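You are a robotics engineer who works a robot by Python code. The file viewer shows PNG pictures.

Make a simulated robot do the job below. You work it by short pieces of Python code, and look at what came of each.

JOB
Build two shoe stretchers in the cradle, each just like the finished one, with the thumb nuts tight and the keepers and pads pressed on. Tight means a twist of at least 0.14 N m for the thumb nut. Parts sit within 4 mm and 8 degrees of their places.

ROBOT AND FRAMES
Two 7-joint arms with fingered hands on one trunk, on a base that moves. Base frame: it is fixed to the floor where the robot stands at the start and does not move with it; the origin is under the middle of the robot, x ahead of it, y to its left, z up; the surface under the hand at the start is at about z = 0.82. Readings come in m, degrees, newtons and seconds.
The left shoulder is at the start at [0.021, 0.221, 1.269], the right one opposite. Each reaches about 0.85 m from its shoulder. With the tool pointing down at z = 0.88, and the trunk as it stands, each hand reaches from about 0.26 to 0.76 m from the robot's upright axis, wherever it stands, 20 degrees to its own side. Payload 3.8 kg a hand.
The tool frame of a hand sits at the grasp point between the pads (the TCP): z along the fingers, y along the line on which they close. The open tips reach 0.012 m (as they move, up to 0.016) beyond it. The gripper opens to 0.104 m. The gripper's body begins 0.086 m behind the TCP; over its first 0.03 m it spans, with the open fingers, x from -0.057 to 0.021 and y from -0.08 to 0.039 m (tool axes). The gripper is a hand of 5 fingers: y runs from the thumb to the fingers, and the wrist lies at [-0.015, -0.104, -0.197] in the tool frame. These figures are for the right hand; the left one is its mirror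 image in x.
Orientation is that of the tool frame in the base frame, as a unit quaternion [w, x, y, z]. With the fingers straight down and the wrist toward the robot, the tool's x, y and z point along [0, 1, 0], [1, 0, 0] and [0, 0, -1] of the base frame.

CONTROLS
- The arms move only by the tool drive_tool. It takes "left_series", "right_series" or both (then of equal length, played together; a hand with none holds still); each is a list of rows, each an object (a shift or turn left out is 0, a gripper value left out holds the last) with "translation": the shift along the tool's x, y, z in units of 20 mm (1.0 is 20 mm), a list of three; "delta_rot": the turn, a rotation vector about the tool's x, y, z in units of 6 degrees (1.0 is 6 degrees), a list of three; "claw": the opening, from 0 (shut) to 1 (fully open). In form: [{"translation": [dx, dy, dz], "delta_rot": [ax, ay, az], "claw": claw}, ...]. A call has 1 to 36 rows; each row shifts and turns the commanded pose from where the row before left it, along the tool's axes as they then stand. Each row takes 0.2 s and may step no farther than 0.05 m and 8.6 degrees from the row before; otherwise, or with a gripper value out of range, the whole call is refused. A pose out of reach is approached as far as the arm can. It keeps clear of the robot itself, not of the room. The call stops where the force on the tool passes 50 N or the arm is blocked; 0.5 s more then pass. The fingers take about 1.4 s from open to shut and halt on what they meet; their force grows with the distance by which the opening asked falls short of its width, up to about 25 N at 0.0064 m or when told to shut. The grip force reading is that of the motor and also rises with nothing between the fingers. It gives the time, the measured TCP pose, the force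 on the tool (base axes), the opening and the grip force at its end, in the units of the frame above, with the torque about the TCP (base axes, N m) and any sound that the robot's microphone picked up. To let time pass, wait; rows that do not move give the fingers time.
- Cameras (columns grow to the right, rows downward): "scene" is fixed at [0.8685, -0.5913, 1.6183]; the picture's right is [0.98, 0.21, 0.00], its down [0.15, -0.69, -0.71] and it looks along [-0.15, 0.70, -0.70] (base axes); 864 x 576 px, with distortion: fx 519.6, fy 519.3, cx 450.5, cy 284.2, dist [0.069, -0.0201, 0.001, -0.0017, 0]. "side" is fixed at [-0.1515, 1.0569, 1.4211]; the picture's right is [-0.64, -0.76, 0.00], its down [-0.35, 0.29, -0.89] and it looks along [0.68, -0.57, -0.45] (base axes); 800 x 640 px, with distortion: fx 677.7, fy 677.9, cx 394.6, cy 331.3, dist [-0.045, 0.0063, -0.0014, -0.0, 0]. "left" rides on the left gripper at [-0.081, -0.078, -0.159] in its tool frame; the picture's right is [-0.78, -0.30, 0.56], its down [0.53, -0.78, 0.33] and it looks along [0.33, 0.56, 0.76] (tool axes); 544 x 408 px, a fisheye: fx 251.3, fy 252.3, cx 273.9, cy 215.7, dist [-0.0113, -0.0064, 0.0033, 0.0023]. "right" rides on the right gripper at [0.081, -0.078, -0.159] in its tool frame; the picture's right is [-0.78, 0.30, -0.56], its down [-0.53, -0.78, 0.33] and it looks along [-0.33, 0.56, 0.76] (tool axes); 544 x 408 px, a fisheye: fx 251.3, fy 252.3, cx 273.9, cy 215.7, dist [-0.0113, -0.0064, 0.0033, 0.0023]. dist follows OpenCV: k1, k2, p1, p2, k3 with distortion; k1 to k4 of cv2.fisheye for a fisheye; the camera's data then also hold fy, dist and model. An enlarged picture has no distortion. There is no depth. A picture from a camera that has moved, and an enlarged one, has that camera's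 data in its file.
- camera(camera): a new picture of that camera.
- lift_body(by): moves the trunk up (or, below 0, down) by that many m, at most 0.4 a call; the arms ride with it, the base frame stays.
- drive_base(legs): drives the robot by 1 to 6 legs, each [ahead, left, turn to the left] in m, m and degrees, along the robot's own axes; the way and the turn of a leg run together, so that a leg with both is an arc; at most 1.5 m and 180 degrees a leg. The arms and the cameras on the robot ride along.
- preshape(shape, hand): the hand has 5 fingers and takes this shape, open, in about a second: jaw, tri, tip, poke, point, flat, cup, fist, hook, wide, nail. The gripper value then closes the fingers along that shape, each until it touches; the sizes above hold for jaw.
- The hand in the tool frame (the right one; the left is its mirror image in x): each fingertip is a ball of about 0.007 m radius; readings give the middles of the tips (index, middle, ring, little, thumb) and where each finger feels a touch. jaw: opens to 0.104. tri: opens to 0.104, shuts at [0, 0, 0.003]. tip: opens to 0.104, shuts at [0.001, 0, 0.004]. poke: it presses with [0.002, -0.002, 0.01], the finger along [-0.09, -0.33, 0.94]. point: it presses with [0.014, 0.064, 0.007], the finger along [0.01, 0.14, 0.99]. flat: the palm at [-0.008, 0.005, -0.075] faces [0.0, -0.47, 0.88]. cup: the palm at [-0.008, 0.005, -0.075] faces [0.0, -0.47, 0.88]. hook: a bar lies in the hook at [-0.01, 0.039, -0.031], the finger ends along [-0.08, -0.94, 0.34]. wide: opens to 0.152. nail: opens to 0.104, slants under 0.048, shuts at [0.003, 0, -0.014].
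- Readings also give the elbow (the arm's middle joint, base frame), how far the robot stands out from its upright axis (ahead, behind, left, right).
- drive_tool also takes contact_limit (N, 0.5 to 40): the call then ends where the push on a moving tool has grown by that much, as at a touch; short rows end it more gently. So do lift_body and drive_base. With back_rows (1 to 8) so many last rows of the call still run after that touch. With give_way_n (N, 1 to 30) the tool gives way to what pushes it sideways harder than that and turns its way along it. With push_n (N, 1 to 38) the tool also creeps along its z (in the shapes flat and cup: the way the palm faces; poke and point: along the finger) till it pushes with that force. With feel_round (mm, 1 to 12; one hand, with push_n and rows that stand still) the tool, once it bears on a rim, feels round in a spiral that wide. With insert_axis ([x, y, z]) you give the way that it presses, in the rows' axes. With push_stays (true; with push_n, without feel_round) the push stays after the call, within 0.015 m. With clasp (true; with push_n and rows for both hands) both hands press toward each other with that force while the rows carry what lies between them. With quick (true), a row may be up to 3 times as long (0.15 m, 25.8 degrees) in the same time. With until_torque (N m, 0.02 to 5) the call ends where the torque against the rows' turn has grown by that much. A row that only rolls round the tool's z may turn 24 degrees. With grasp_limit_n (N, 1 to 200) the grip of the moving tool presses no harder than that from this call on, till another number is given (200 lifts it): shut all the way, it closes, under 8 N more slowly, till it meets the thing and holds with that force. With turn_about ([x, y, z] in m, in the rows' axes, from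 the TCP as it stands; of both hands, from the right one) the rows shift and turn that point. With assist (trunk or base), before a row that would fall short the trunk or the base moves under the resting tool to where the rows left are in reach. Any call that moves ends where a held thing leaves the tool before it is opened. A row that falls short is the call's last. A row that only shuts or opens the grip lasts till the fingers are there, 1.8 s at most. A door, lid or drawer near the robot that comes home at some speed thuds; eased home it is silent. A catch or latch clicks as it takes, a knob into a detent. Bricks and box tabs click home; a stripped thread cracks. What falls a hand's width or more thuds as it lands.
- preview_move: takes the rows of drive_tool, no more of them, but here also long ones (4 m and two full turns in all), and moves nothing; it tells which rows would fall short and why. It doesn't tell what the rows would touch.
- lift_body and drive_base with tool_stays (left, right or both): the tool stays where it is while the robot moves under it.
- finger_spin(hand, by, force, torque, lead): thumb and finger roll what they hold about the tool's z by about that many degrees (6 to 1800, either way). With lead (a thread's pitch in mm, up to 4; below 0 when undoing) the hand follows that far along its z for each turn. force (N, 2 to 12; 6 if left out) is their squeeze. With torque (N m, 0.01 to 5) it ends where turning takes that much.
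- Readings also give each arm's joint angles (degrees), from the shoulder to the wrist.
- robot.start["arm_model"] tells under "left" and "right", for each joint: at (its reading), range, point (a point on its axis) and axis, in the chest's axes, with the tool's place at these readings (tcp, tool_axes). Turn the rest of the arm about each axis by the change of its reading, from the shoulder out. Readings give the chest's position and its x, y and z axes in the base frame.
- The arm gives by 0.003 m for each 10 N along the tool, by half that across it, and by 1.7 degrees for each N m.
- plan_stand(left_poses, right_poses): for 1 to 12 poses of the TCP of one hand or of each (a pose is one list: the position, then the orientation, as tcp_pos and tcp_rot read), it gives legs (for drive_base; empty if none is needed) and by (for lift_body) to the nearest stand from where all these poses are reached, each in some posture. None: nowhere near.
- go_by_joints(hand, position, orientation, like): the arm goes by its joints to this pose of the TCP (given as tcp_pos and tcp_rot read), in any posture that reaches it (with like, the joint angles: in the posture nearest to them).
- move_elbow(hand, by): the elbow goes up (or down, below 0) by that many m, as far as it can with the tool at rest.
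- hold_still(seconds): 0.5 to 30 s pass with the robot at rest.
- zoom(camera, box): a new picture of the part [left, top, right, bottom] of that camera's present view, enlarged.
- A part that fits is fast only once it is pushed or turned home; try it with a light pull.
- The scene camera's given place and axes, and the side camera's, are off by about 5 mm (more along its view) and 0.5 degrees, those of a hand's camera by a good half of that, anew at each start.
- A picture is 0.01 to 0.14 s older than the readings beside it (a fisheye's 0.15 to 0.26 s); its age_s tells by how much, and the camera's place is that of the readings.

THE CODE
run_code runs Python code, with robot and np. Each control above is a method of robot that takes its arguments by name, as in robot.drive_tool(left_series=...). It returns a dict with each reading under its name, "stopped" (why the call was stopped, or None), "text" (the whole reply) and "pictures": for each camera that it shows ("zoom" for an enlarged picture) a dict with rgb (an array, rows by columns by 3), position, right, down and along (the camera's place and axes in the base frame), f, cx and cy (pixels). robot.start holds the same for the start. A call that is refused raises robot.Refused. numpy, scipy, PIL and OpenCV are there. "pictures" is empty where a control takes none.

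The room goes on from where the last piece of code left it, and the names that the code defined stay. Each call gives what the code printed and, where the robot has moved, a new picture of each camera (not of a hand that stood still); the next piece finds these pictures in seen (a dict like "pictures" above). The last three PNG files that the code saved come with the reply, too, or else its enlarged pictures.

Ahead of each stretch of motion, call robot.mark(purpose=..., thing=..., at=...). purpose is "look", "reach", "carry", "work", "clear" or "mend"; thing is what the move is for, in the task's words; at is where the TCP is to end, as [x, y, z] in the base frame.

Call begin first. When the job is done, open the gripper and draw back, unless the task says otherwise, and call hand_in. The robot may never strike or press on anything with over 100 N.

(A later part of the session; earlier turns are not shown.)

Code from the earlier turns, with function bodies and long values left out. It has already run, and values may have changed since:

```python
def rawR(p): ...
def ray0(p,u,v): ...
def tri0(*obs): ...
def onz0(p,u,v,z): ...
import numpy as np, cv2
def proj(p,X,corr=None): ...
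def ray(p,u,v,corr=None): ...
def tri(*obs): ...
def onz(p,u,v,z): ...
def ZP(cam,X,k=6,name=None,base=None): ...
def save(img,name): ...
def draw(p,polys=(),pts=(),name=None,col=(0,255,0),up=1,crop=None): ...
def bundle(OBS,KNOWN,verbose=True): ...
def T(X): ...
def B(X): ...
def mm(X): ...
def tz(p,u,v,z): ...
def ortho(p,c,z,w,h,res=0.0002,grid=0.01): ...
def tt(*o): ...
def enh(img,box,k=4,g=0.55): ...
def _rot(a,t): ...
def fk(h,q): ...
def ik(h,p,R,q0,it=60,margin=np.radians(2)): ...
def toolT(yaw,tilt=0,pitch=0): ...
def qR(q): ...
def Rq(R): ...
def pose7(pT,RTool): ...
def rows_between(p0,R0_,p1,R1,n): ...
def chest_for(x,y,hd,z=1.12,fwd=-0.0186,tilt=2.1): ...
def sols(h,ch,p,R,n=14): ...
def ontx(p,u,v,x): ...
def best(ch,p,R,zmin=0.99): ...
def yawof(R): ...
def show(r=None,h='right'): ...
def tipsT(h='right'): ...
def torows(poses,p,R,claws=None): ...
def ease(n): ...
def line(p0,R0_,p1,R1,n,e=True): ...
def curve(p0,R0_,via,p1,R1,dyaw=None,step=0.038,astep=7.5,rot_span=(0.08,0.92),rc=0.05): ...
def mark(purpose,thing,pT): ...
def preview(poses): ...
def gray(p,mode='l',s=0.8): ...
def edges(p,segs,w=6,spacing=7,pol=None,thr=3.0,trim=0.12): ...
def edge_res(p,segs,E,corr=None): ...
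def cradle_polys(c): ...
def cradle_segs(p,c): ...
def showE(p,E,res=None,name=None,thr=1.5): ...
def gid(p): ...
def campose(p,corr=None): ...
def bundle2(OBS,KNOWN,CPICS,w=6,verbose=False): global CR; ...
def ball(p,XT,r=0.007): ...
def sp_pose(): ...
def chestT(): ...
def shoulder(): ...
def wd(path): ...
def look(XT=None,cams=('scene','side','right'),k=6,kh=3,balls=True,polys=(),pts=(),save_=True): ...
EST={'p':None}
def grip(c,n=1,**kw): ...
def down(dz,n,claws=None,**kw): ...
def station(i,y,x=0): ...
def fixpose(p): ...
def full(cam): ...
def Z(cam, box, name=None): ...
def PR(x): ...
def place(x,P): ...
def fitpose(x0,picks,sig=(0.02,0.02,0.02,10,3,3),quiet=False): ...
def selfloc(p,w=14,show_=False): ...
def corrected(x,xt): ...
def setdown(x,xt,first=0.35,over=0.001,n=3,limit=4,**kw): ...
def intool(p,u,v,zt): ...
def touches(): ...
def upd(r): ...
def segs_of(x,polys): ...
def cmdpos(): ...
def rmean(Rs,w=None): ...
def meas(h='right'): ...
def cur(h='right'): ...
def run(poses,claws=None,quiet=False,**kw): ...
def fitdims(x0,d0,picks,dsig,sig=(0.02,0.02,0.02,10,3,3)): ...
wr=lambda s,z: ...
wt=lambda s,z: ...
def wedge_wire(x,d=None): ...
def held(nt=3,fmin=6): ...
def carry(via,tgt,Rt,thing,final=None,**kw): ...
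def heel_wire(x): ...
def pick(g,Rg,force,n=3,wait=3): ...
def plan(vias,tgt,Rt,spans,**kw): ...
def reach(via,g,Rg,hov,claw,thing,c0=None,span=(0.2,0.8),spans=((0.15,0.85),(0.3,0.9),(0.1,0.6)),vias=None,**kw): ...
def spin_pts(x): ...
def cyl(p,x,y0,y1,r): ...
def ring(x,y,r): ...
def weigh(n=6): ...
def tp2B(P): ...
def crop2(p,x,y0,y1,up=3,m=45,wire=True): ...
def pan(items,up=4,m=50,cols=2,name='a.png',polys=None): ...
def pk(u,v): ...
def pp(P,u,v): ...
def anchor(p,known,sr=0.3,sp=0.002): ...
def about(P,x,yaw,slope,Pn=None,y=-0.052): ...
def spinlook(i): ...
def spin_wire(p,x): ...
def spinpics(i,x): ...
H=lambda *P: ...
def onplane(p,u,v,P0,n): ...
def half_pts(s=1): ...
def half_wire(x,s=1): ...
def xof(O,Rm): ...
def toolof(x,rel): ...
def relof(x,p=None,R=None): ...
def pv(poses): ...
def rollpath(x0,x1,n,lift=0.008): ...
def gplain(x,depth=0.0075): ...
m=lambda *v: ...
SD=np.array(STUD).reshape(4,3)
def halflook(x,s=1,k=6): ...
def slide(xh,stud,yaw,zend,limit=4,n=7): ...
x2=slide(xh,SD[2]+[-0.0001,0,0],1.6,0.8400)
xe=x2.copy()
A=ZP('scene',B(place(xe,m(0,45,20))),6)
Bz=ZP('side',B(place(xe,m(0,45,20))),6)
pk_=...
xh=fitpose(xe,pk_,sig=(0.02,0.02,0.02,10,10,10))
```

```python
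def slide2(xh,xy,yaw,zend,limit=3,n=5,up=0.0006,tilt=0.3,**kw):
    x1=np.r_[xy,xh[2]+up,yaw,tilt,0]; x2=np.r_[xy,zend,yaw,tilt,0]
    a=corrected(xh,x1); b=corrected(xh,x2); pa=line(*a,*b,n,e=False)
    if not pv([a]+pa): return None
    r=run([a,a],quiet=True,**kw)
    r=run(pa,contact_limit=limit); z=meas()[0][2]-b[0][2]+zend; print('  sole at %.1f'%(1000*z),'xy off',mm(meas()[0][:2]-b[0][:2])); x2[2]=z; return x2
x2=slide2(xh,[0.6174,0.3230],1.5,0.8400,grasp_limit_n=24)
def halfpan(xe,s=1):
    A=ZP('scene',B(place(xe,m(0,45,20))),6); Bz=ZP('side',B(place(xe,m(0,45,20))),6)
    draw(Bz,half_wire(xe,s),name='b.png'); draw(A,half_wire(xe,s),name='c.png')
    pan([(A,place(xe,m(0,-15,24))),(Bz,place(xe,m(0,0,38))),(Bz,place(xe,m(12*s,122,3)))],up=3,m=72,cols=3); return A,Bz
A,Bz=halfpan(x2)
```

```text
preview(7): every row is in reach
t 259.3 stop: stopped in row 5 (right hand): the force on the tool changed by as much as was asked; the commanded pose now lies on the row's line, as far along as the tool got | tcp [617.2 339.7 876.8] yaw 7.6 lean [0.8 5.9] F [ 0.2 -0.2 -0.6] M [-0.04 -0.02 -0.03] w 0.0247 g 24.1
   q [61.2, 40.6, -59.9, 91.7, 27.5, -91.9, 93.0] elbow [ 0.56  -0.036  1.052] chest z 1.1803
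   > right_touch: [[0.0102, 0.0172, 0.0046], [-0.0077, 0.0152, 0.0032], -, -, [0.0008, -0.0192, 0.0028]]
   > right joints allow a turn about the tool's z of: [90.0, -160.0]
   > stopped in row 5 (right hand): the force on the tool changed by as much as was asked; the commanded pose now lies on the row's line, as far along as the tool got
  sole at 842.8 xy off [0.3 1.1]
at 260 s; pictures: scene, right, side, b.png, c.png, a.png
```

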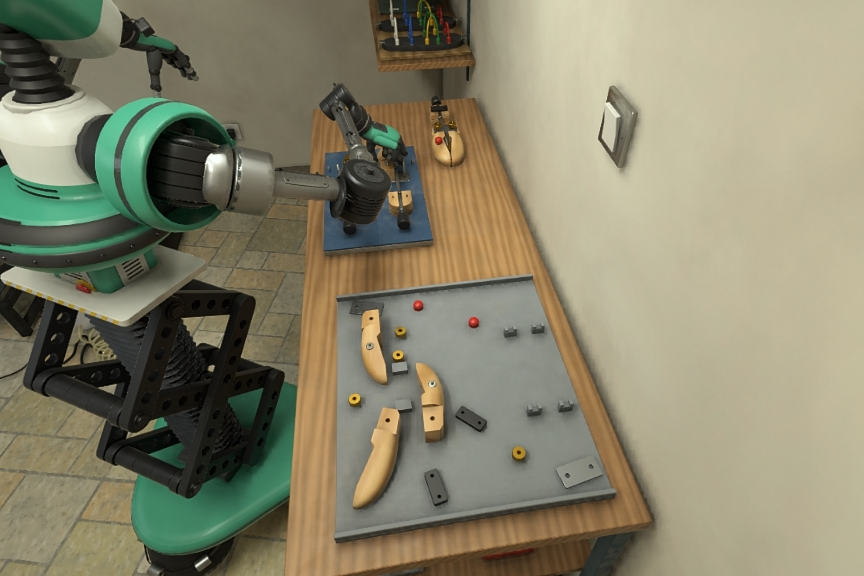

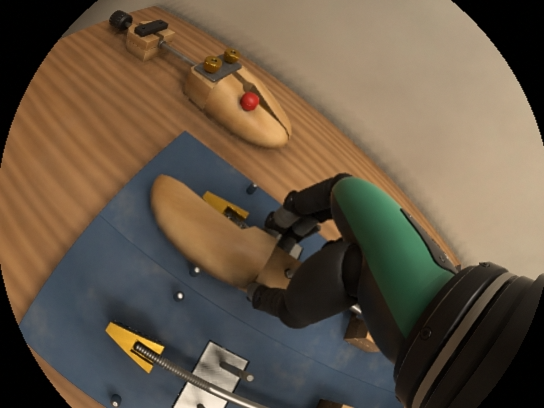

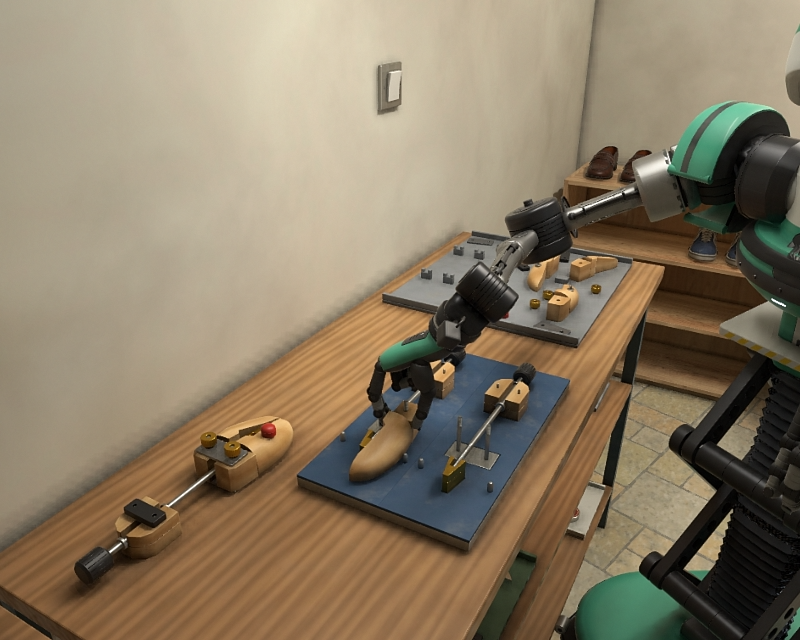

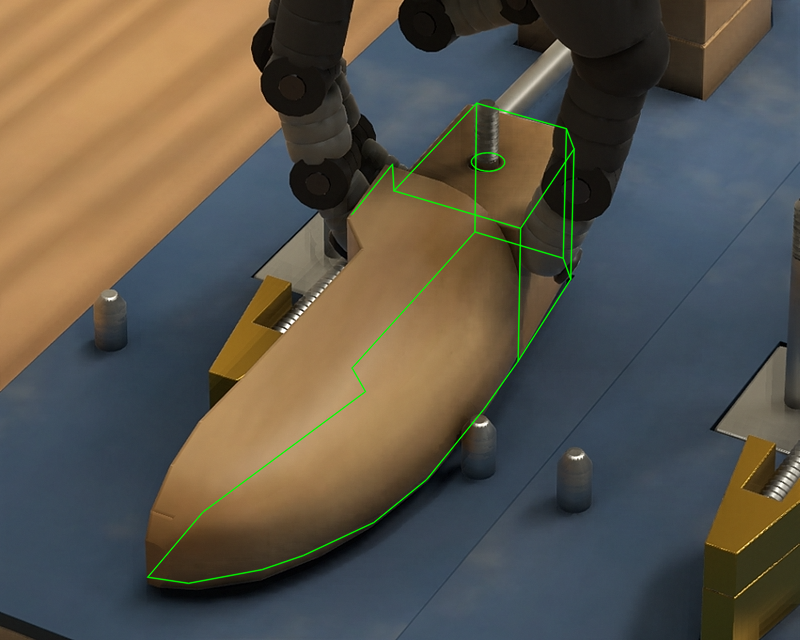

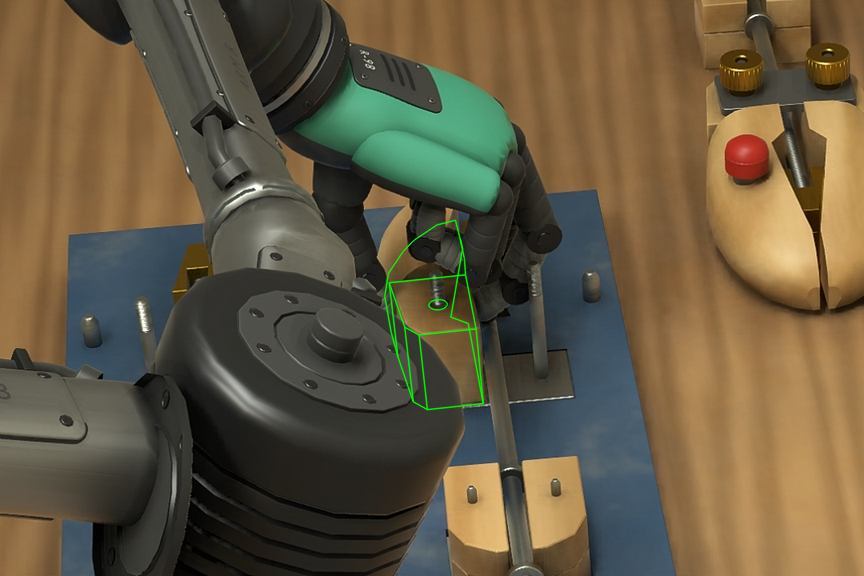

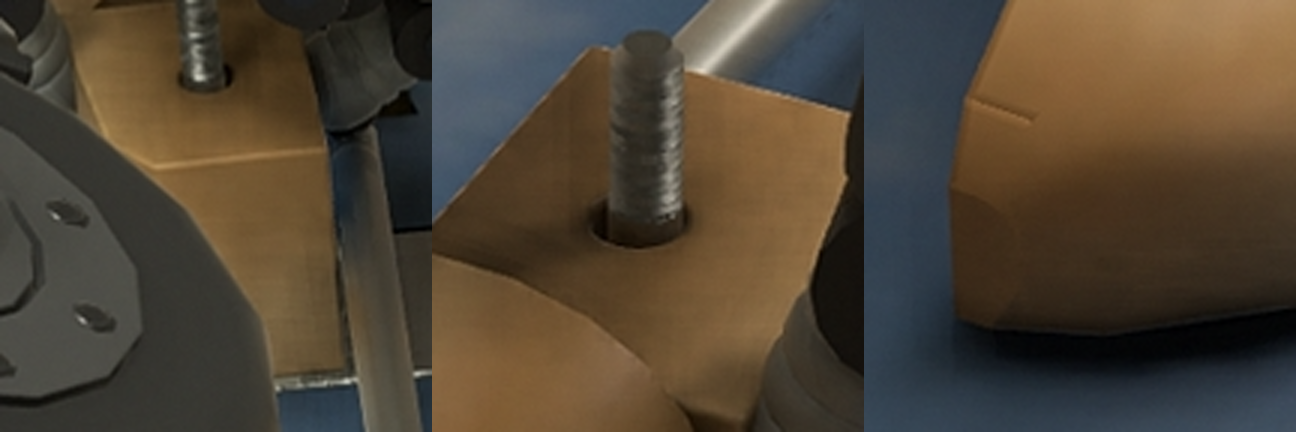

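```python
xB=np.r_[0.6364,-0.4233,0.8280,-1.7,0,0]
A=ZP('scene',B(place(xB,m(0,45,20))),6); draw(A,half_wire(xB,-1),name='b.png',up=1.5)
pan([(A,place(xB,m(0,-5,30))),(A,place(xB,m(0,100,20)))],up=3,m=110,cols=2,polys=half_wire(xB,-1))
```

```text
at 260 s; pictures: b.png, a.png
```

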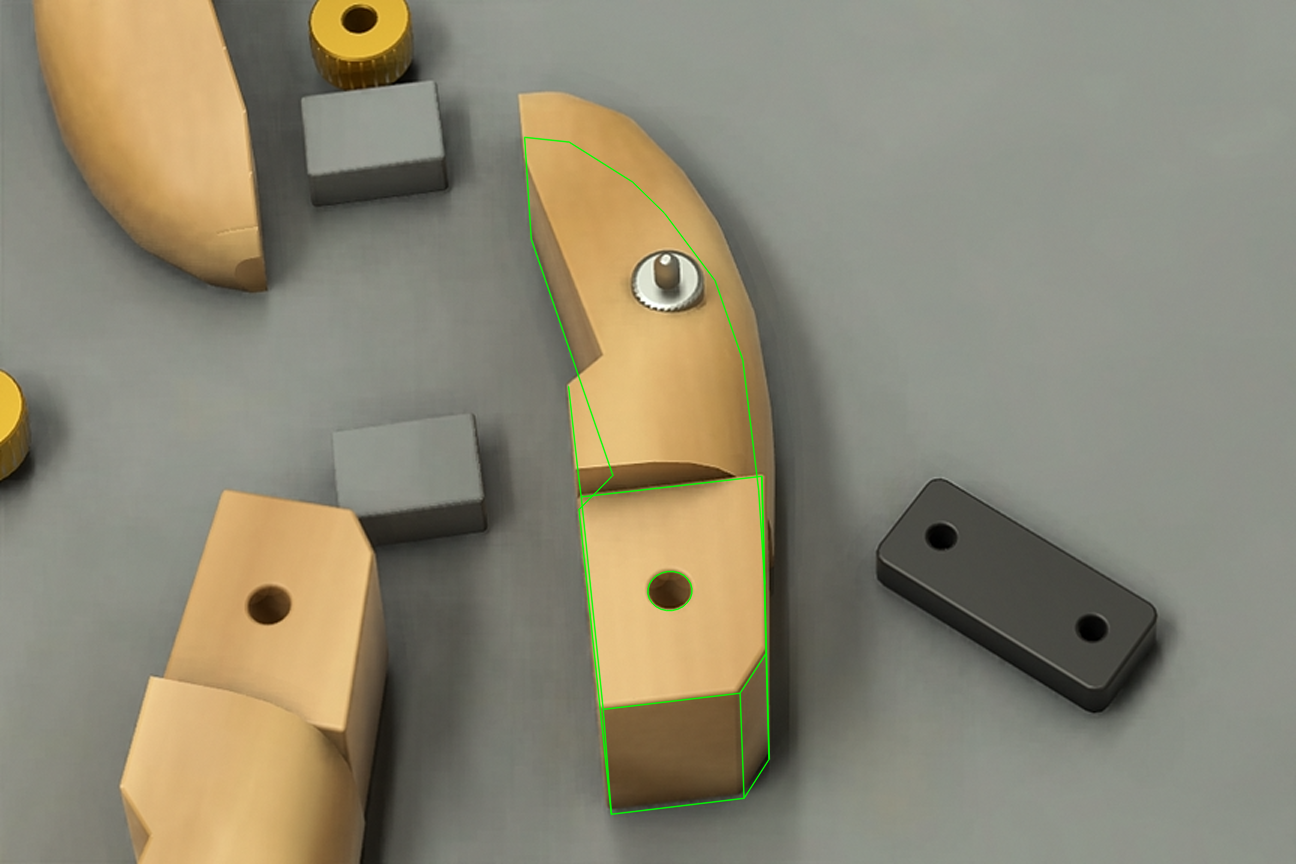

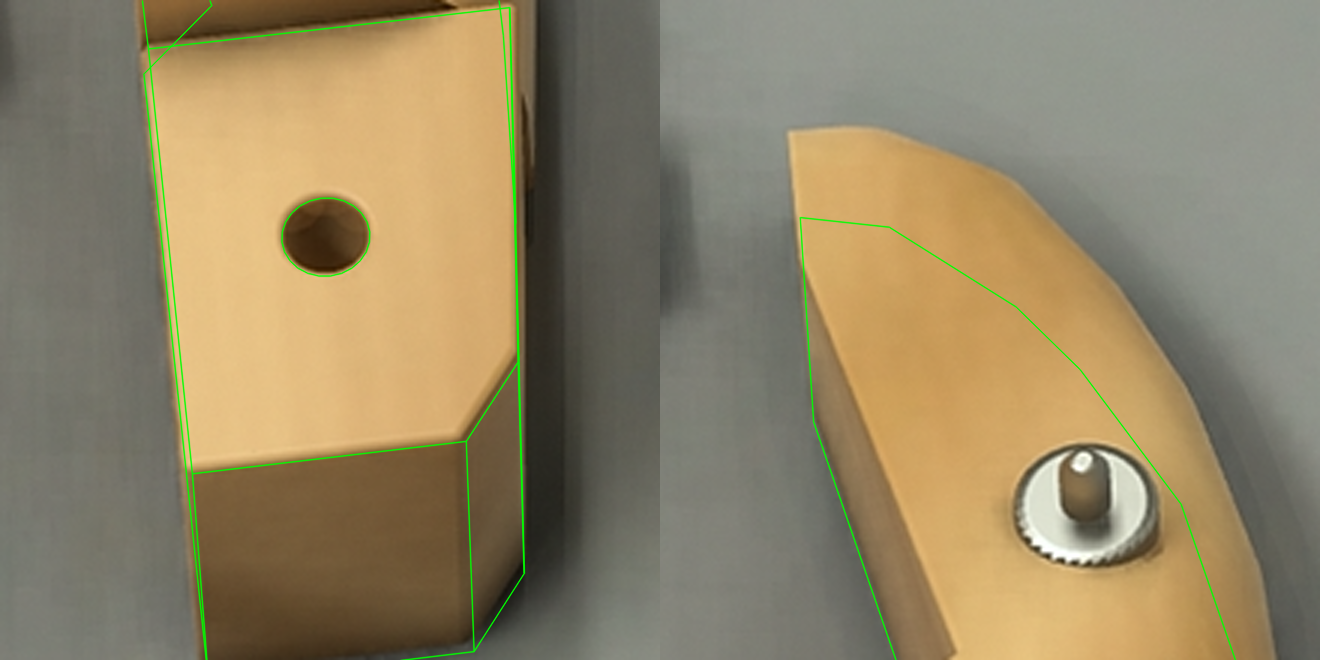

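```python
def gpad(x): return place(x,m(3.6,10.2,34.5)),toolT(x[3]-5.0)
def gplain(x): return place(x,m(-0.8,17.0,34.3)),toolT(x[3]+4.0)
xB[:2]+=[-0.0002,0.0002]; g,Rg=gpad(xB); hv=g+[0,0,0.022]
p,R=cur(); mark('clear','toe half',p+[0,0,0.05])
path=curve(p,R,[p+[0,-0.002,0.06],[0.725,0.05,0.935],[0.715,-0.22,0.925],hv+[0.004,0.012,0.035]],hv,Rg,rc=0.05,rot_span=(0.15,0.85))
print(len(path),wd(path).min(),[mm(q[0]).astype(int).tolist() for q in path[:5]])
if pv(path):
    r=grip(0.38,n=1,quiet=True); r=run(path[:2],quiet=True) if False else None
    n=len(path); mark('reach','toe half with the pad stud',g)
    r=run(path,claws=[0.38 if i<4 else 0.45 for i in range(n)])
    xF=np.r_[0.6175,0.323,0.8403,1.5,0,0]
    A=ZP('scene',B(place(xF,m(10,45,20))),6); Bz=ZP('side',B(place(xF,m(10,45,20))),6)
    draw(A,half_wire(xF),name='a.png'); draw(Bz,half_wire(xF),name='b.png')
    Z2=ZP('side',B(g),6); draw(Z2,half_wire(xB,-1)+[ball(Z2,x) for x in tipsT()[[0,1,4]]],name='c.png')
```

```text
29 0.31 [[617, 339, 891], [617, 337, 909], [621, 327, 926], [628, 307, 935], [637, 283, 936]]
preview(30): every row is in reach
t 267.9 stop: None | tcp [ 639.4 -415.8  884. ] yaw -6.7 lean [0. 0.] F [ 0.2 -0.4  0.2] M [ 0.01 -0.01  0.  ] w 0.0445 g 0.1
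   q [-43.5, 3.6, 92.4, 114.2, 56.6, -72.4, -4.4] elbow [ 0.228 -0.334  0.99 ] chest z 1.1813
   > right joints allow a turn about the tool's z of: [80.0, -140.0]
at 268 s; pictures: scene, right, side, a.png, b.png, c.png
```

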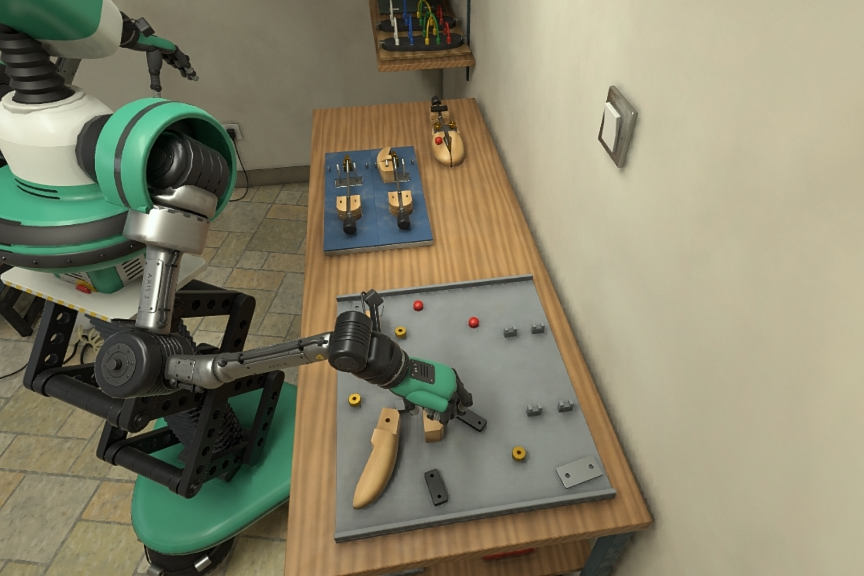

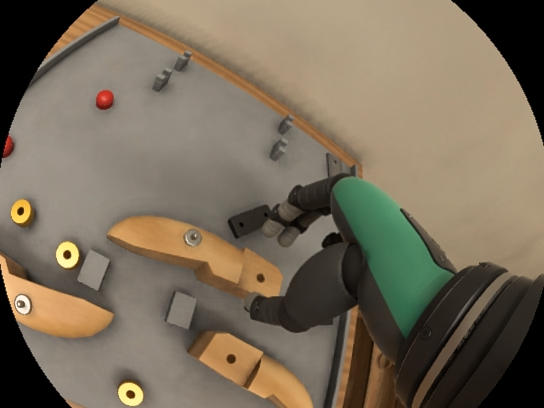

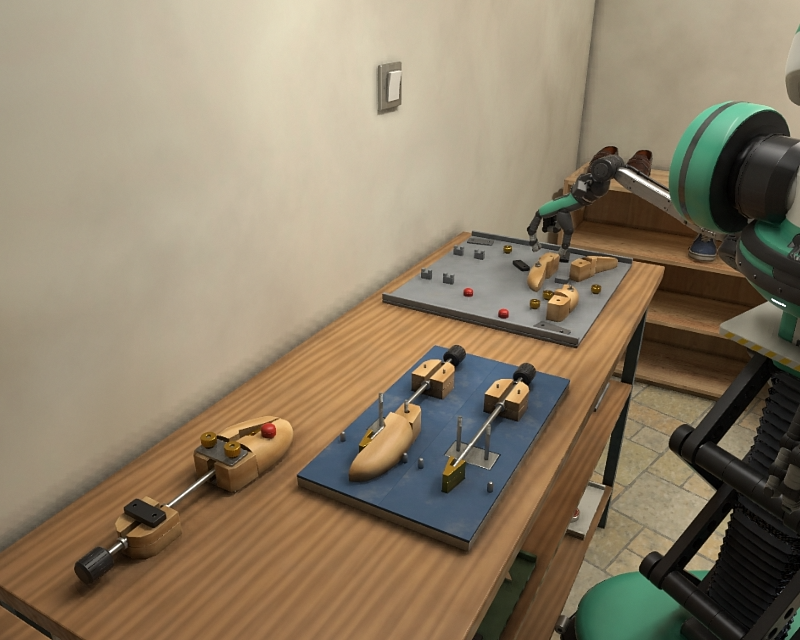

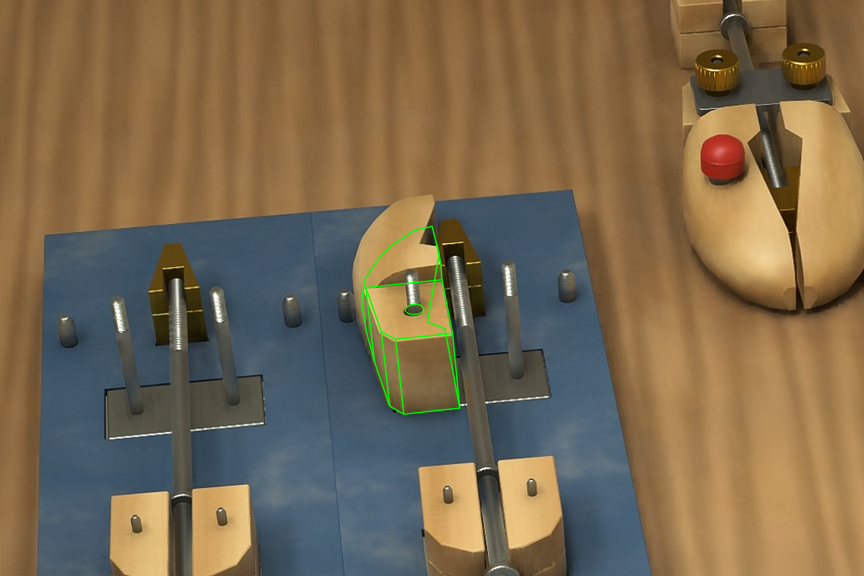

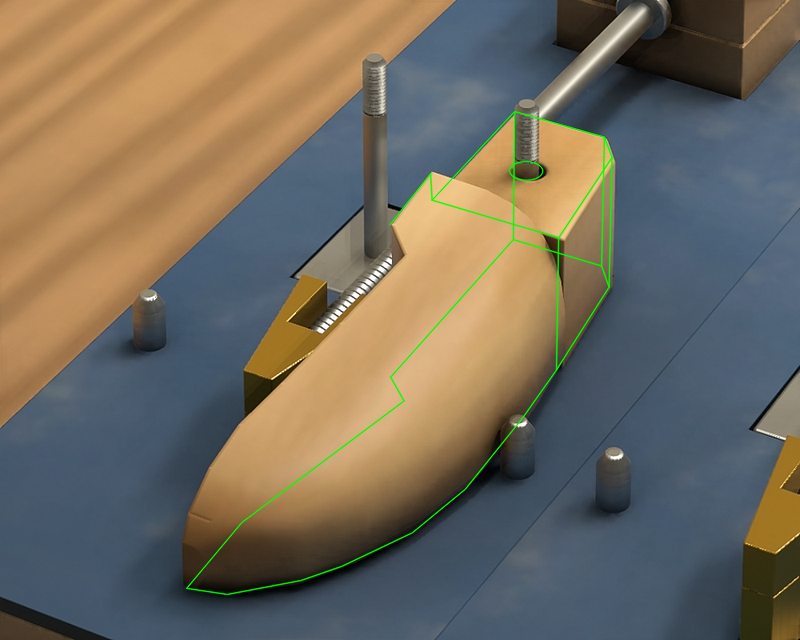

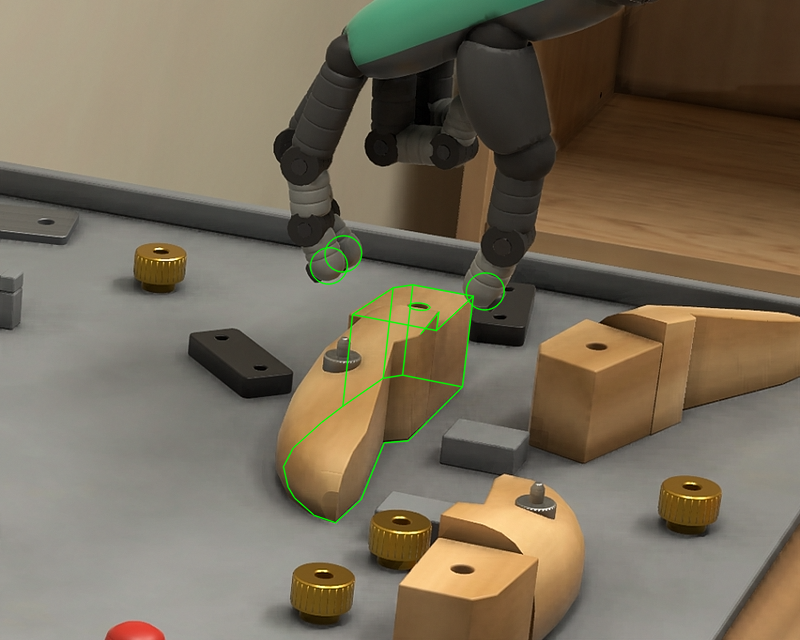

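```python
As,Bs=A,Bz; Bs0=ZP('side',B(SD[0]),6)
p,R=cur(); EST['p']=meas()[0]; p,R=cur()
r=run(line(p,R,g+[0,0,0.012],Rg,2)+line(g+[0,0,0.012],Rg,g,Rg,2),quiet=True); print(mm(meas()[0]),mm(g))
r=grip(0,n=4,grasp_limit_n=22)
A,Bz,C=halflook(xB,-1)
pan([(As,s) for s in SD]+[(Bs0,s) for s in SD[:2]]+[(Bs,s) for s in SD[2:]],up=6,m=25,cols=4,polys=[B(s+0.0022*np.c_[np.cos(np.linspace(0,6.3,20)),np.sin(np.linspace(0,6.3,20)),np.zeros(20)]) for s in SD])
```

```text
[ 641.5 -410.9  862. ] [ 640.1 -413.   862.5]
t 270.9 stop: None | tcp [ 640.7 -412.1  862.3] yaw -6.7 lean [-0.  0.] F [ 0.2 -0.2  0.4] M [-0.04 -0.01  0.  ] w 0.0258 g 22.1
   q [-41.9, 2.4, 89.8, 113.4, 54.3, -69.9, -5.0] elbow [ 0.225 -0.327  0.982] chest z 1.1813
   > right_mean force: [0.14, -0.19, -0.22]
   > right_touch: [[0.0087, 0.0165, 0.0043], [-0.0085, 0.0155, 0.0031], -, -, [0.0007, -0.0166, 0.0031]]
   > right joints allow a turn about the tool's z of: [90.0, -160.0]
at 271 s; pictures: scene, right, side, b.png, c.png, a.png
```

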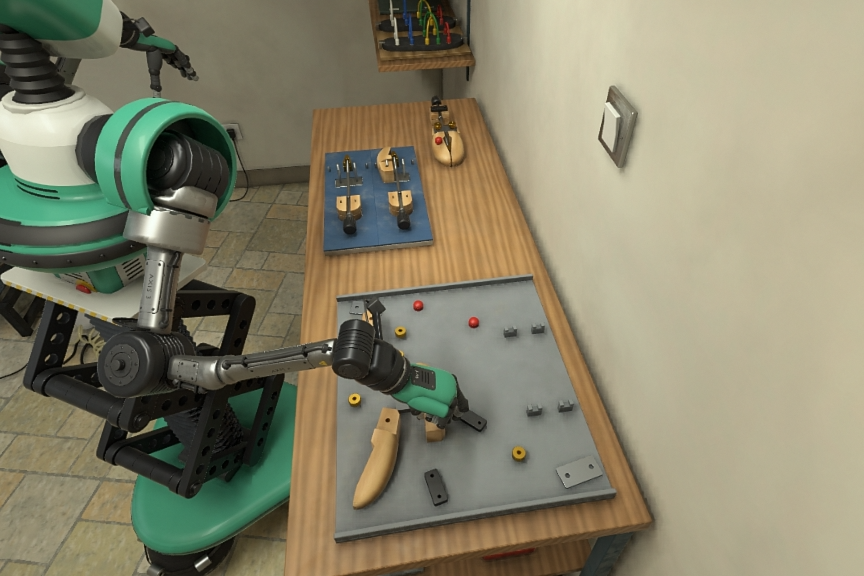

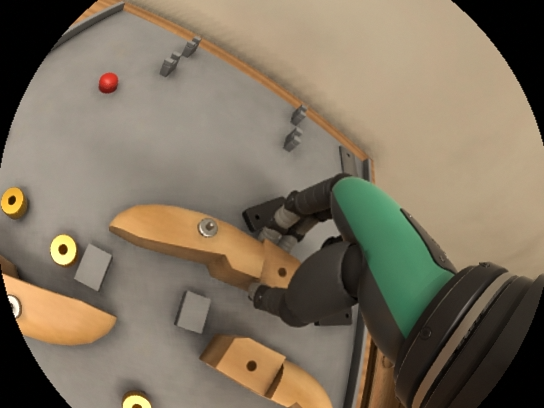

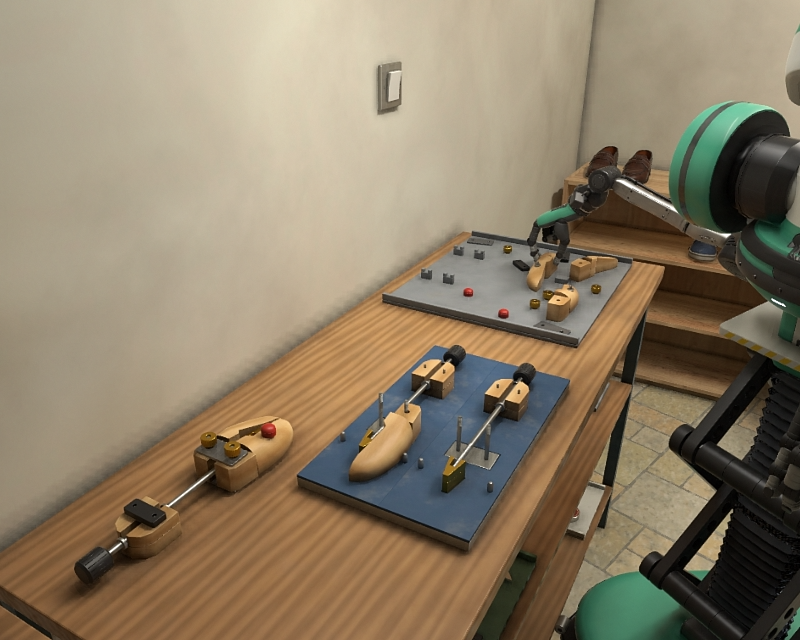

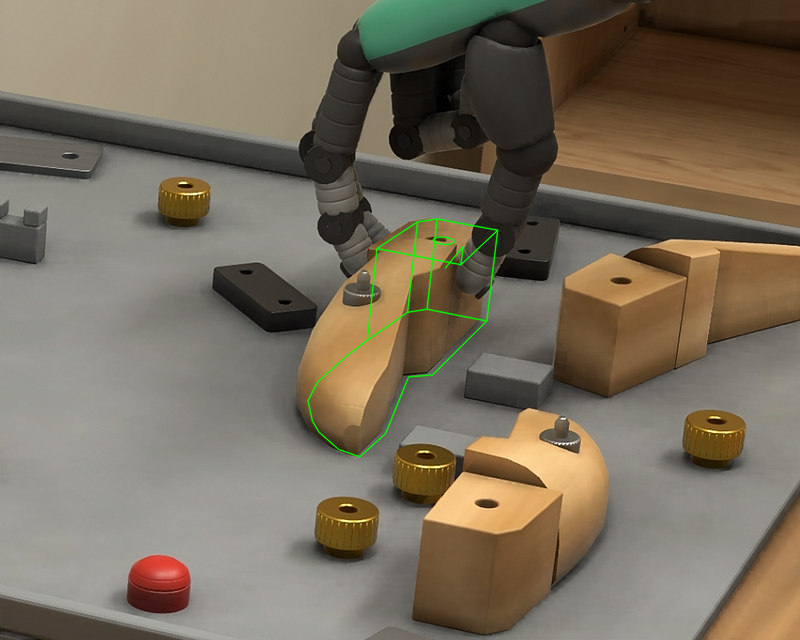

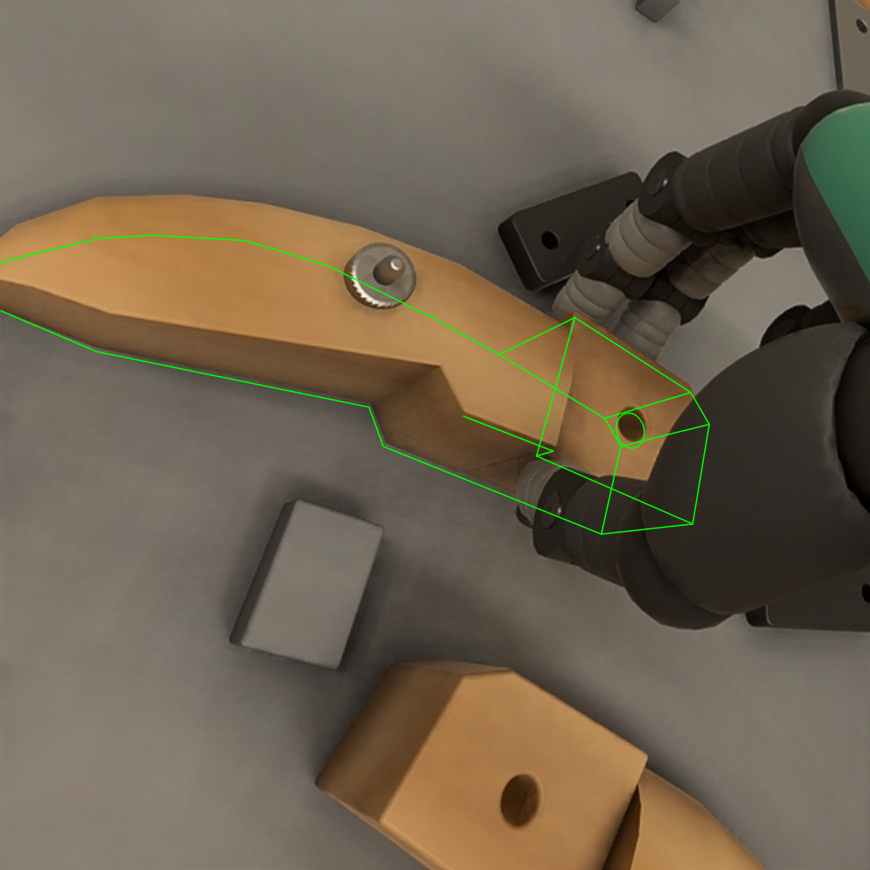

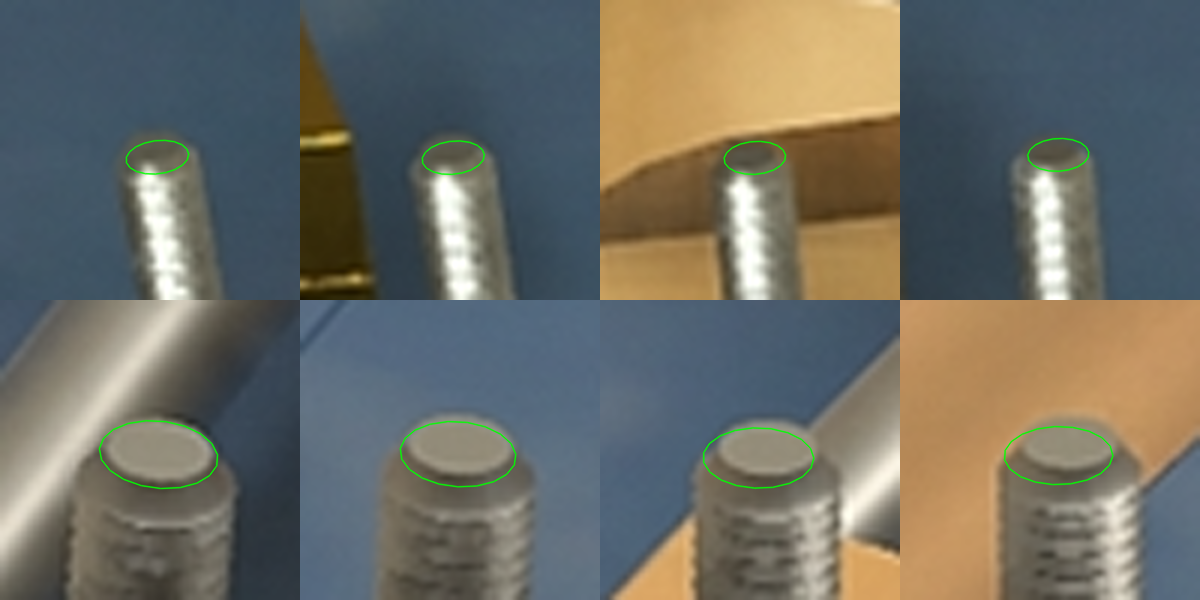

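```python
for i,(s,d) in enumerate([((157,152),(158,450)),((453,152),(459,446)),((751,153),(768,446)),((1052,149),(1068,442))]):
    X,e=tri(pk(*s),pk(*d)); SD[i]=T(X); print(mm(SD[i]),e)
xg=xB.copy(); xg[:2]+=[0.0008,0.0003]; rel=relof(xg); print(mm(rel[0]))
xt=np.r_[SD[3][:2],SD[3][2]+0.007,-1.0,2.5,0]; tg,Rt=toolof(xt,rel)
p,R=cur(); pc=curve(p,R,[p+[0.004,0,0.075],[0.725,-0.17,0.945],[0.72,0.12,0.952],tg+[0.006,-0.02,0.014]],tg,Rt,rc=0.05,rot_span=(0.1,0.9),step=0.04)
print(len(pc),wd(pc).min(),[mm(q[0]).astype(int).tolist() for q in pc[:6]])
xt[4]=0
if pv(pc):
    mark('carry','toe half with the pad stud',tg-[0,0,0.048]); r=run(pc+[pc[-1]])
    A,Bz=halfpan(xt,-1)
```

```text
[492.6 321.8 896.9] [0.04, 0.04]
[534.6 322.5 897. ] [0.06, 0.06]
[617.7 322.6 897.2] [0.05, 0.05]
[659.7 322.8 897.2] [0.02, 0.02]
[ 3.4 10.8 34.3]
27 0.32 [[641, -412, 877], [642, -411, 896], [645, -406, 917], [652, -388, 933], [660, -363, 938], [670, -334, 939]]
preview(28): every row is in reach
t 276.9 stop: None | tcp [663.  332.3 938.9] yaw -6.1 lean [0.2 2.5] F [ 0.3 -0.3 -1.1] M [-0.04  0.01 -0.01] w 0.025 g 22.4
   q [60.0, 28.9, -40.0, 81.4, 12.9, -107.6, 83.3] elbow [0.529 0.005 1.038] chest z 1.181
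   > right_touch: [[0.0092, 0.0168, 0.0038], [-0.0077, 0.0166, 0.0036], -, -, [0.0016, -0.0169, 0.0024]]
   > right joints allow a turn about the tool's z of: [60.0, -160.0]
at 277 s; pictures: scene, right, side, b.png, c.png, a.png
```

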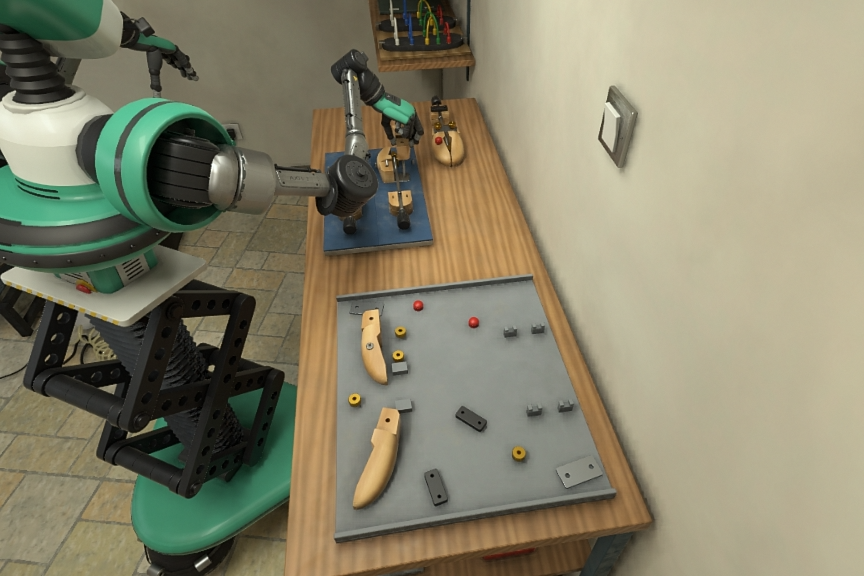

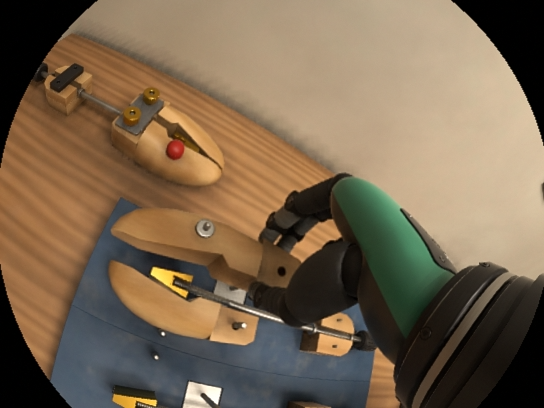

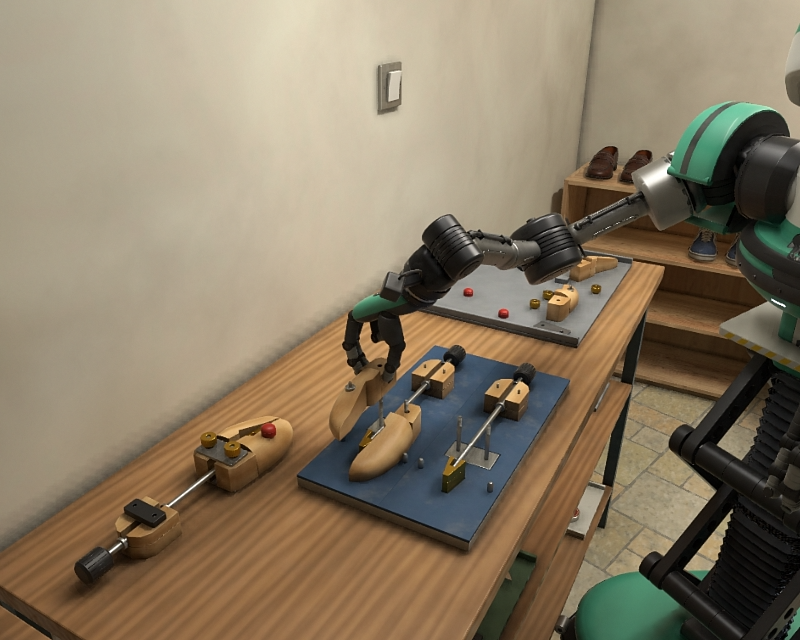

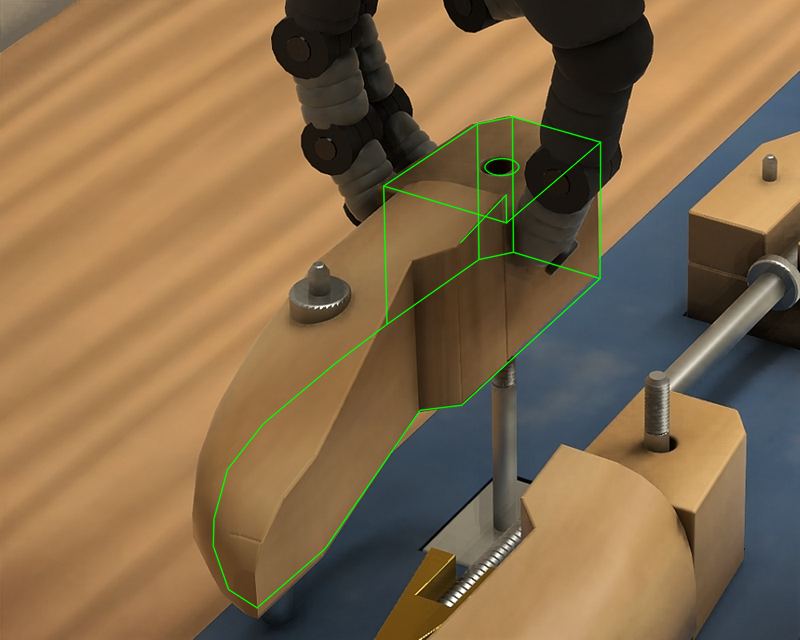

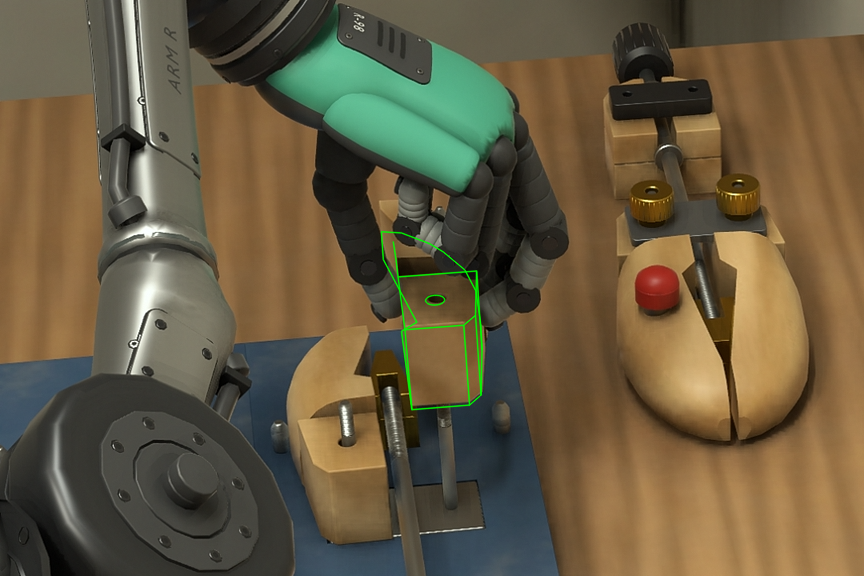

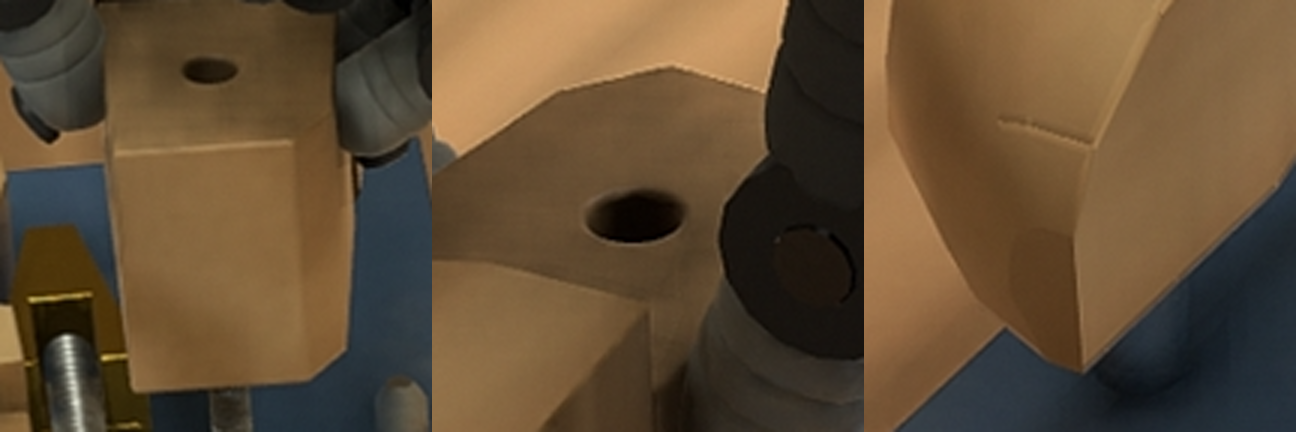

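```python
pk_=[pp(m(0,0,38),209,70),pp(m(-14.3,-22,38),114,154),pp(m(10.3,-22,38),292,143),pp(m(-14.3,-22,0),130,392),pp(m(10.3,-22,0),309,381),pp(m(0,0,38),636,215),pp(m(10.3,-22,38),673,65),pp(m(-17.7,131,0),1083,373),(Bz,m(-14.4,42.3,0),461,407),(Bz,m(-7.2,49,0),418,412)]
xh=fitpose(xt,pk_,sig=(0.02,0.02,0.02,10,10,10))
print('mouth - stud',mm(xh[:3]-SD[3]),'toe',mm(place(xh,m(-17.7,131,0))),np.round(relof(xh)[0]*1000,1))
```

```text
pose [659.7 322.9 904.7] [-0.94 -1.41  0.6 ] res [-0.9 -0.7  0.3 -0.6  0.1 -0.9  1.2  1.3 -0.6  0.9  0.7  1.1 -1.1 -0.6 -0.7 -0.4  0.1 -0.5  1.1  0.6]
mouth - stud [0.1 0.2 7.5] toe [644.2 454.1 901.6] [ 2.8  8.6 34.5]
at 277 s; pictures: none, as the robot has not moved
```

```python
def slide3(xh,stud,yaw,zend,limit=3,n=6,tilt=0.6,dy=0.0002):
    xy=stud[:2]+[0,dy]
    x1=np.r_[xy,stud[2]+0.002,yaw,tilt,0]; x2=np.r_[xy,zend,yaw,tilt+0.3,0]
    a=corrected(xh,x1); b=corrected(xh,x2); pa=line(*cur(),*a,2)+line(*a,*b,n,e=False)
    if not pv(pa): return None
    r=run(pa,contact_limit=limit); z=meas()[0][2]-b[0][2]+zend; print('  sole at %.1f'%(1000*z),'xy off',mm(meas()[0][:2]-b[0][:2])); x2[2]=z; x2[4]=0; return x2
x2=slide3(xh,SD[3],-0.6,0.8545)
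A,Bz=halfpan(x2,-1)
```

```text
preview(9): every row is in reach
t 279.6 stop: None | tcp [662.4 331.7 889.4] yaw -5.8 lean [-0.2  4.9] F [ 1.1 -0.4 -1.1] M [-0.06  0.03 -0.03] w 0.0242 g 21.9
   q [54.5, 30.1, -41.0, 81.9, 11.9, -100.9, 87.4] elbow [ 0.527 -0.008  1.02 ] chest z 1.1812
   > right_touch: [[0.009, 0.0172, 0.0043], [-0.0076, 0.0164, 0.0042], -, -, [0.0003, -0.0168, 0.003]]
   > right joints allow a turn about the tool's z of: [70.0, -160.0]
  sole at 855.2 xy off [-0.3  2. ]
at 280 s; pictures: scene, right, side, b.png, c.png, a.png
```

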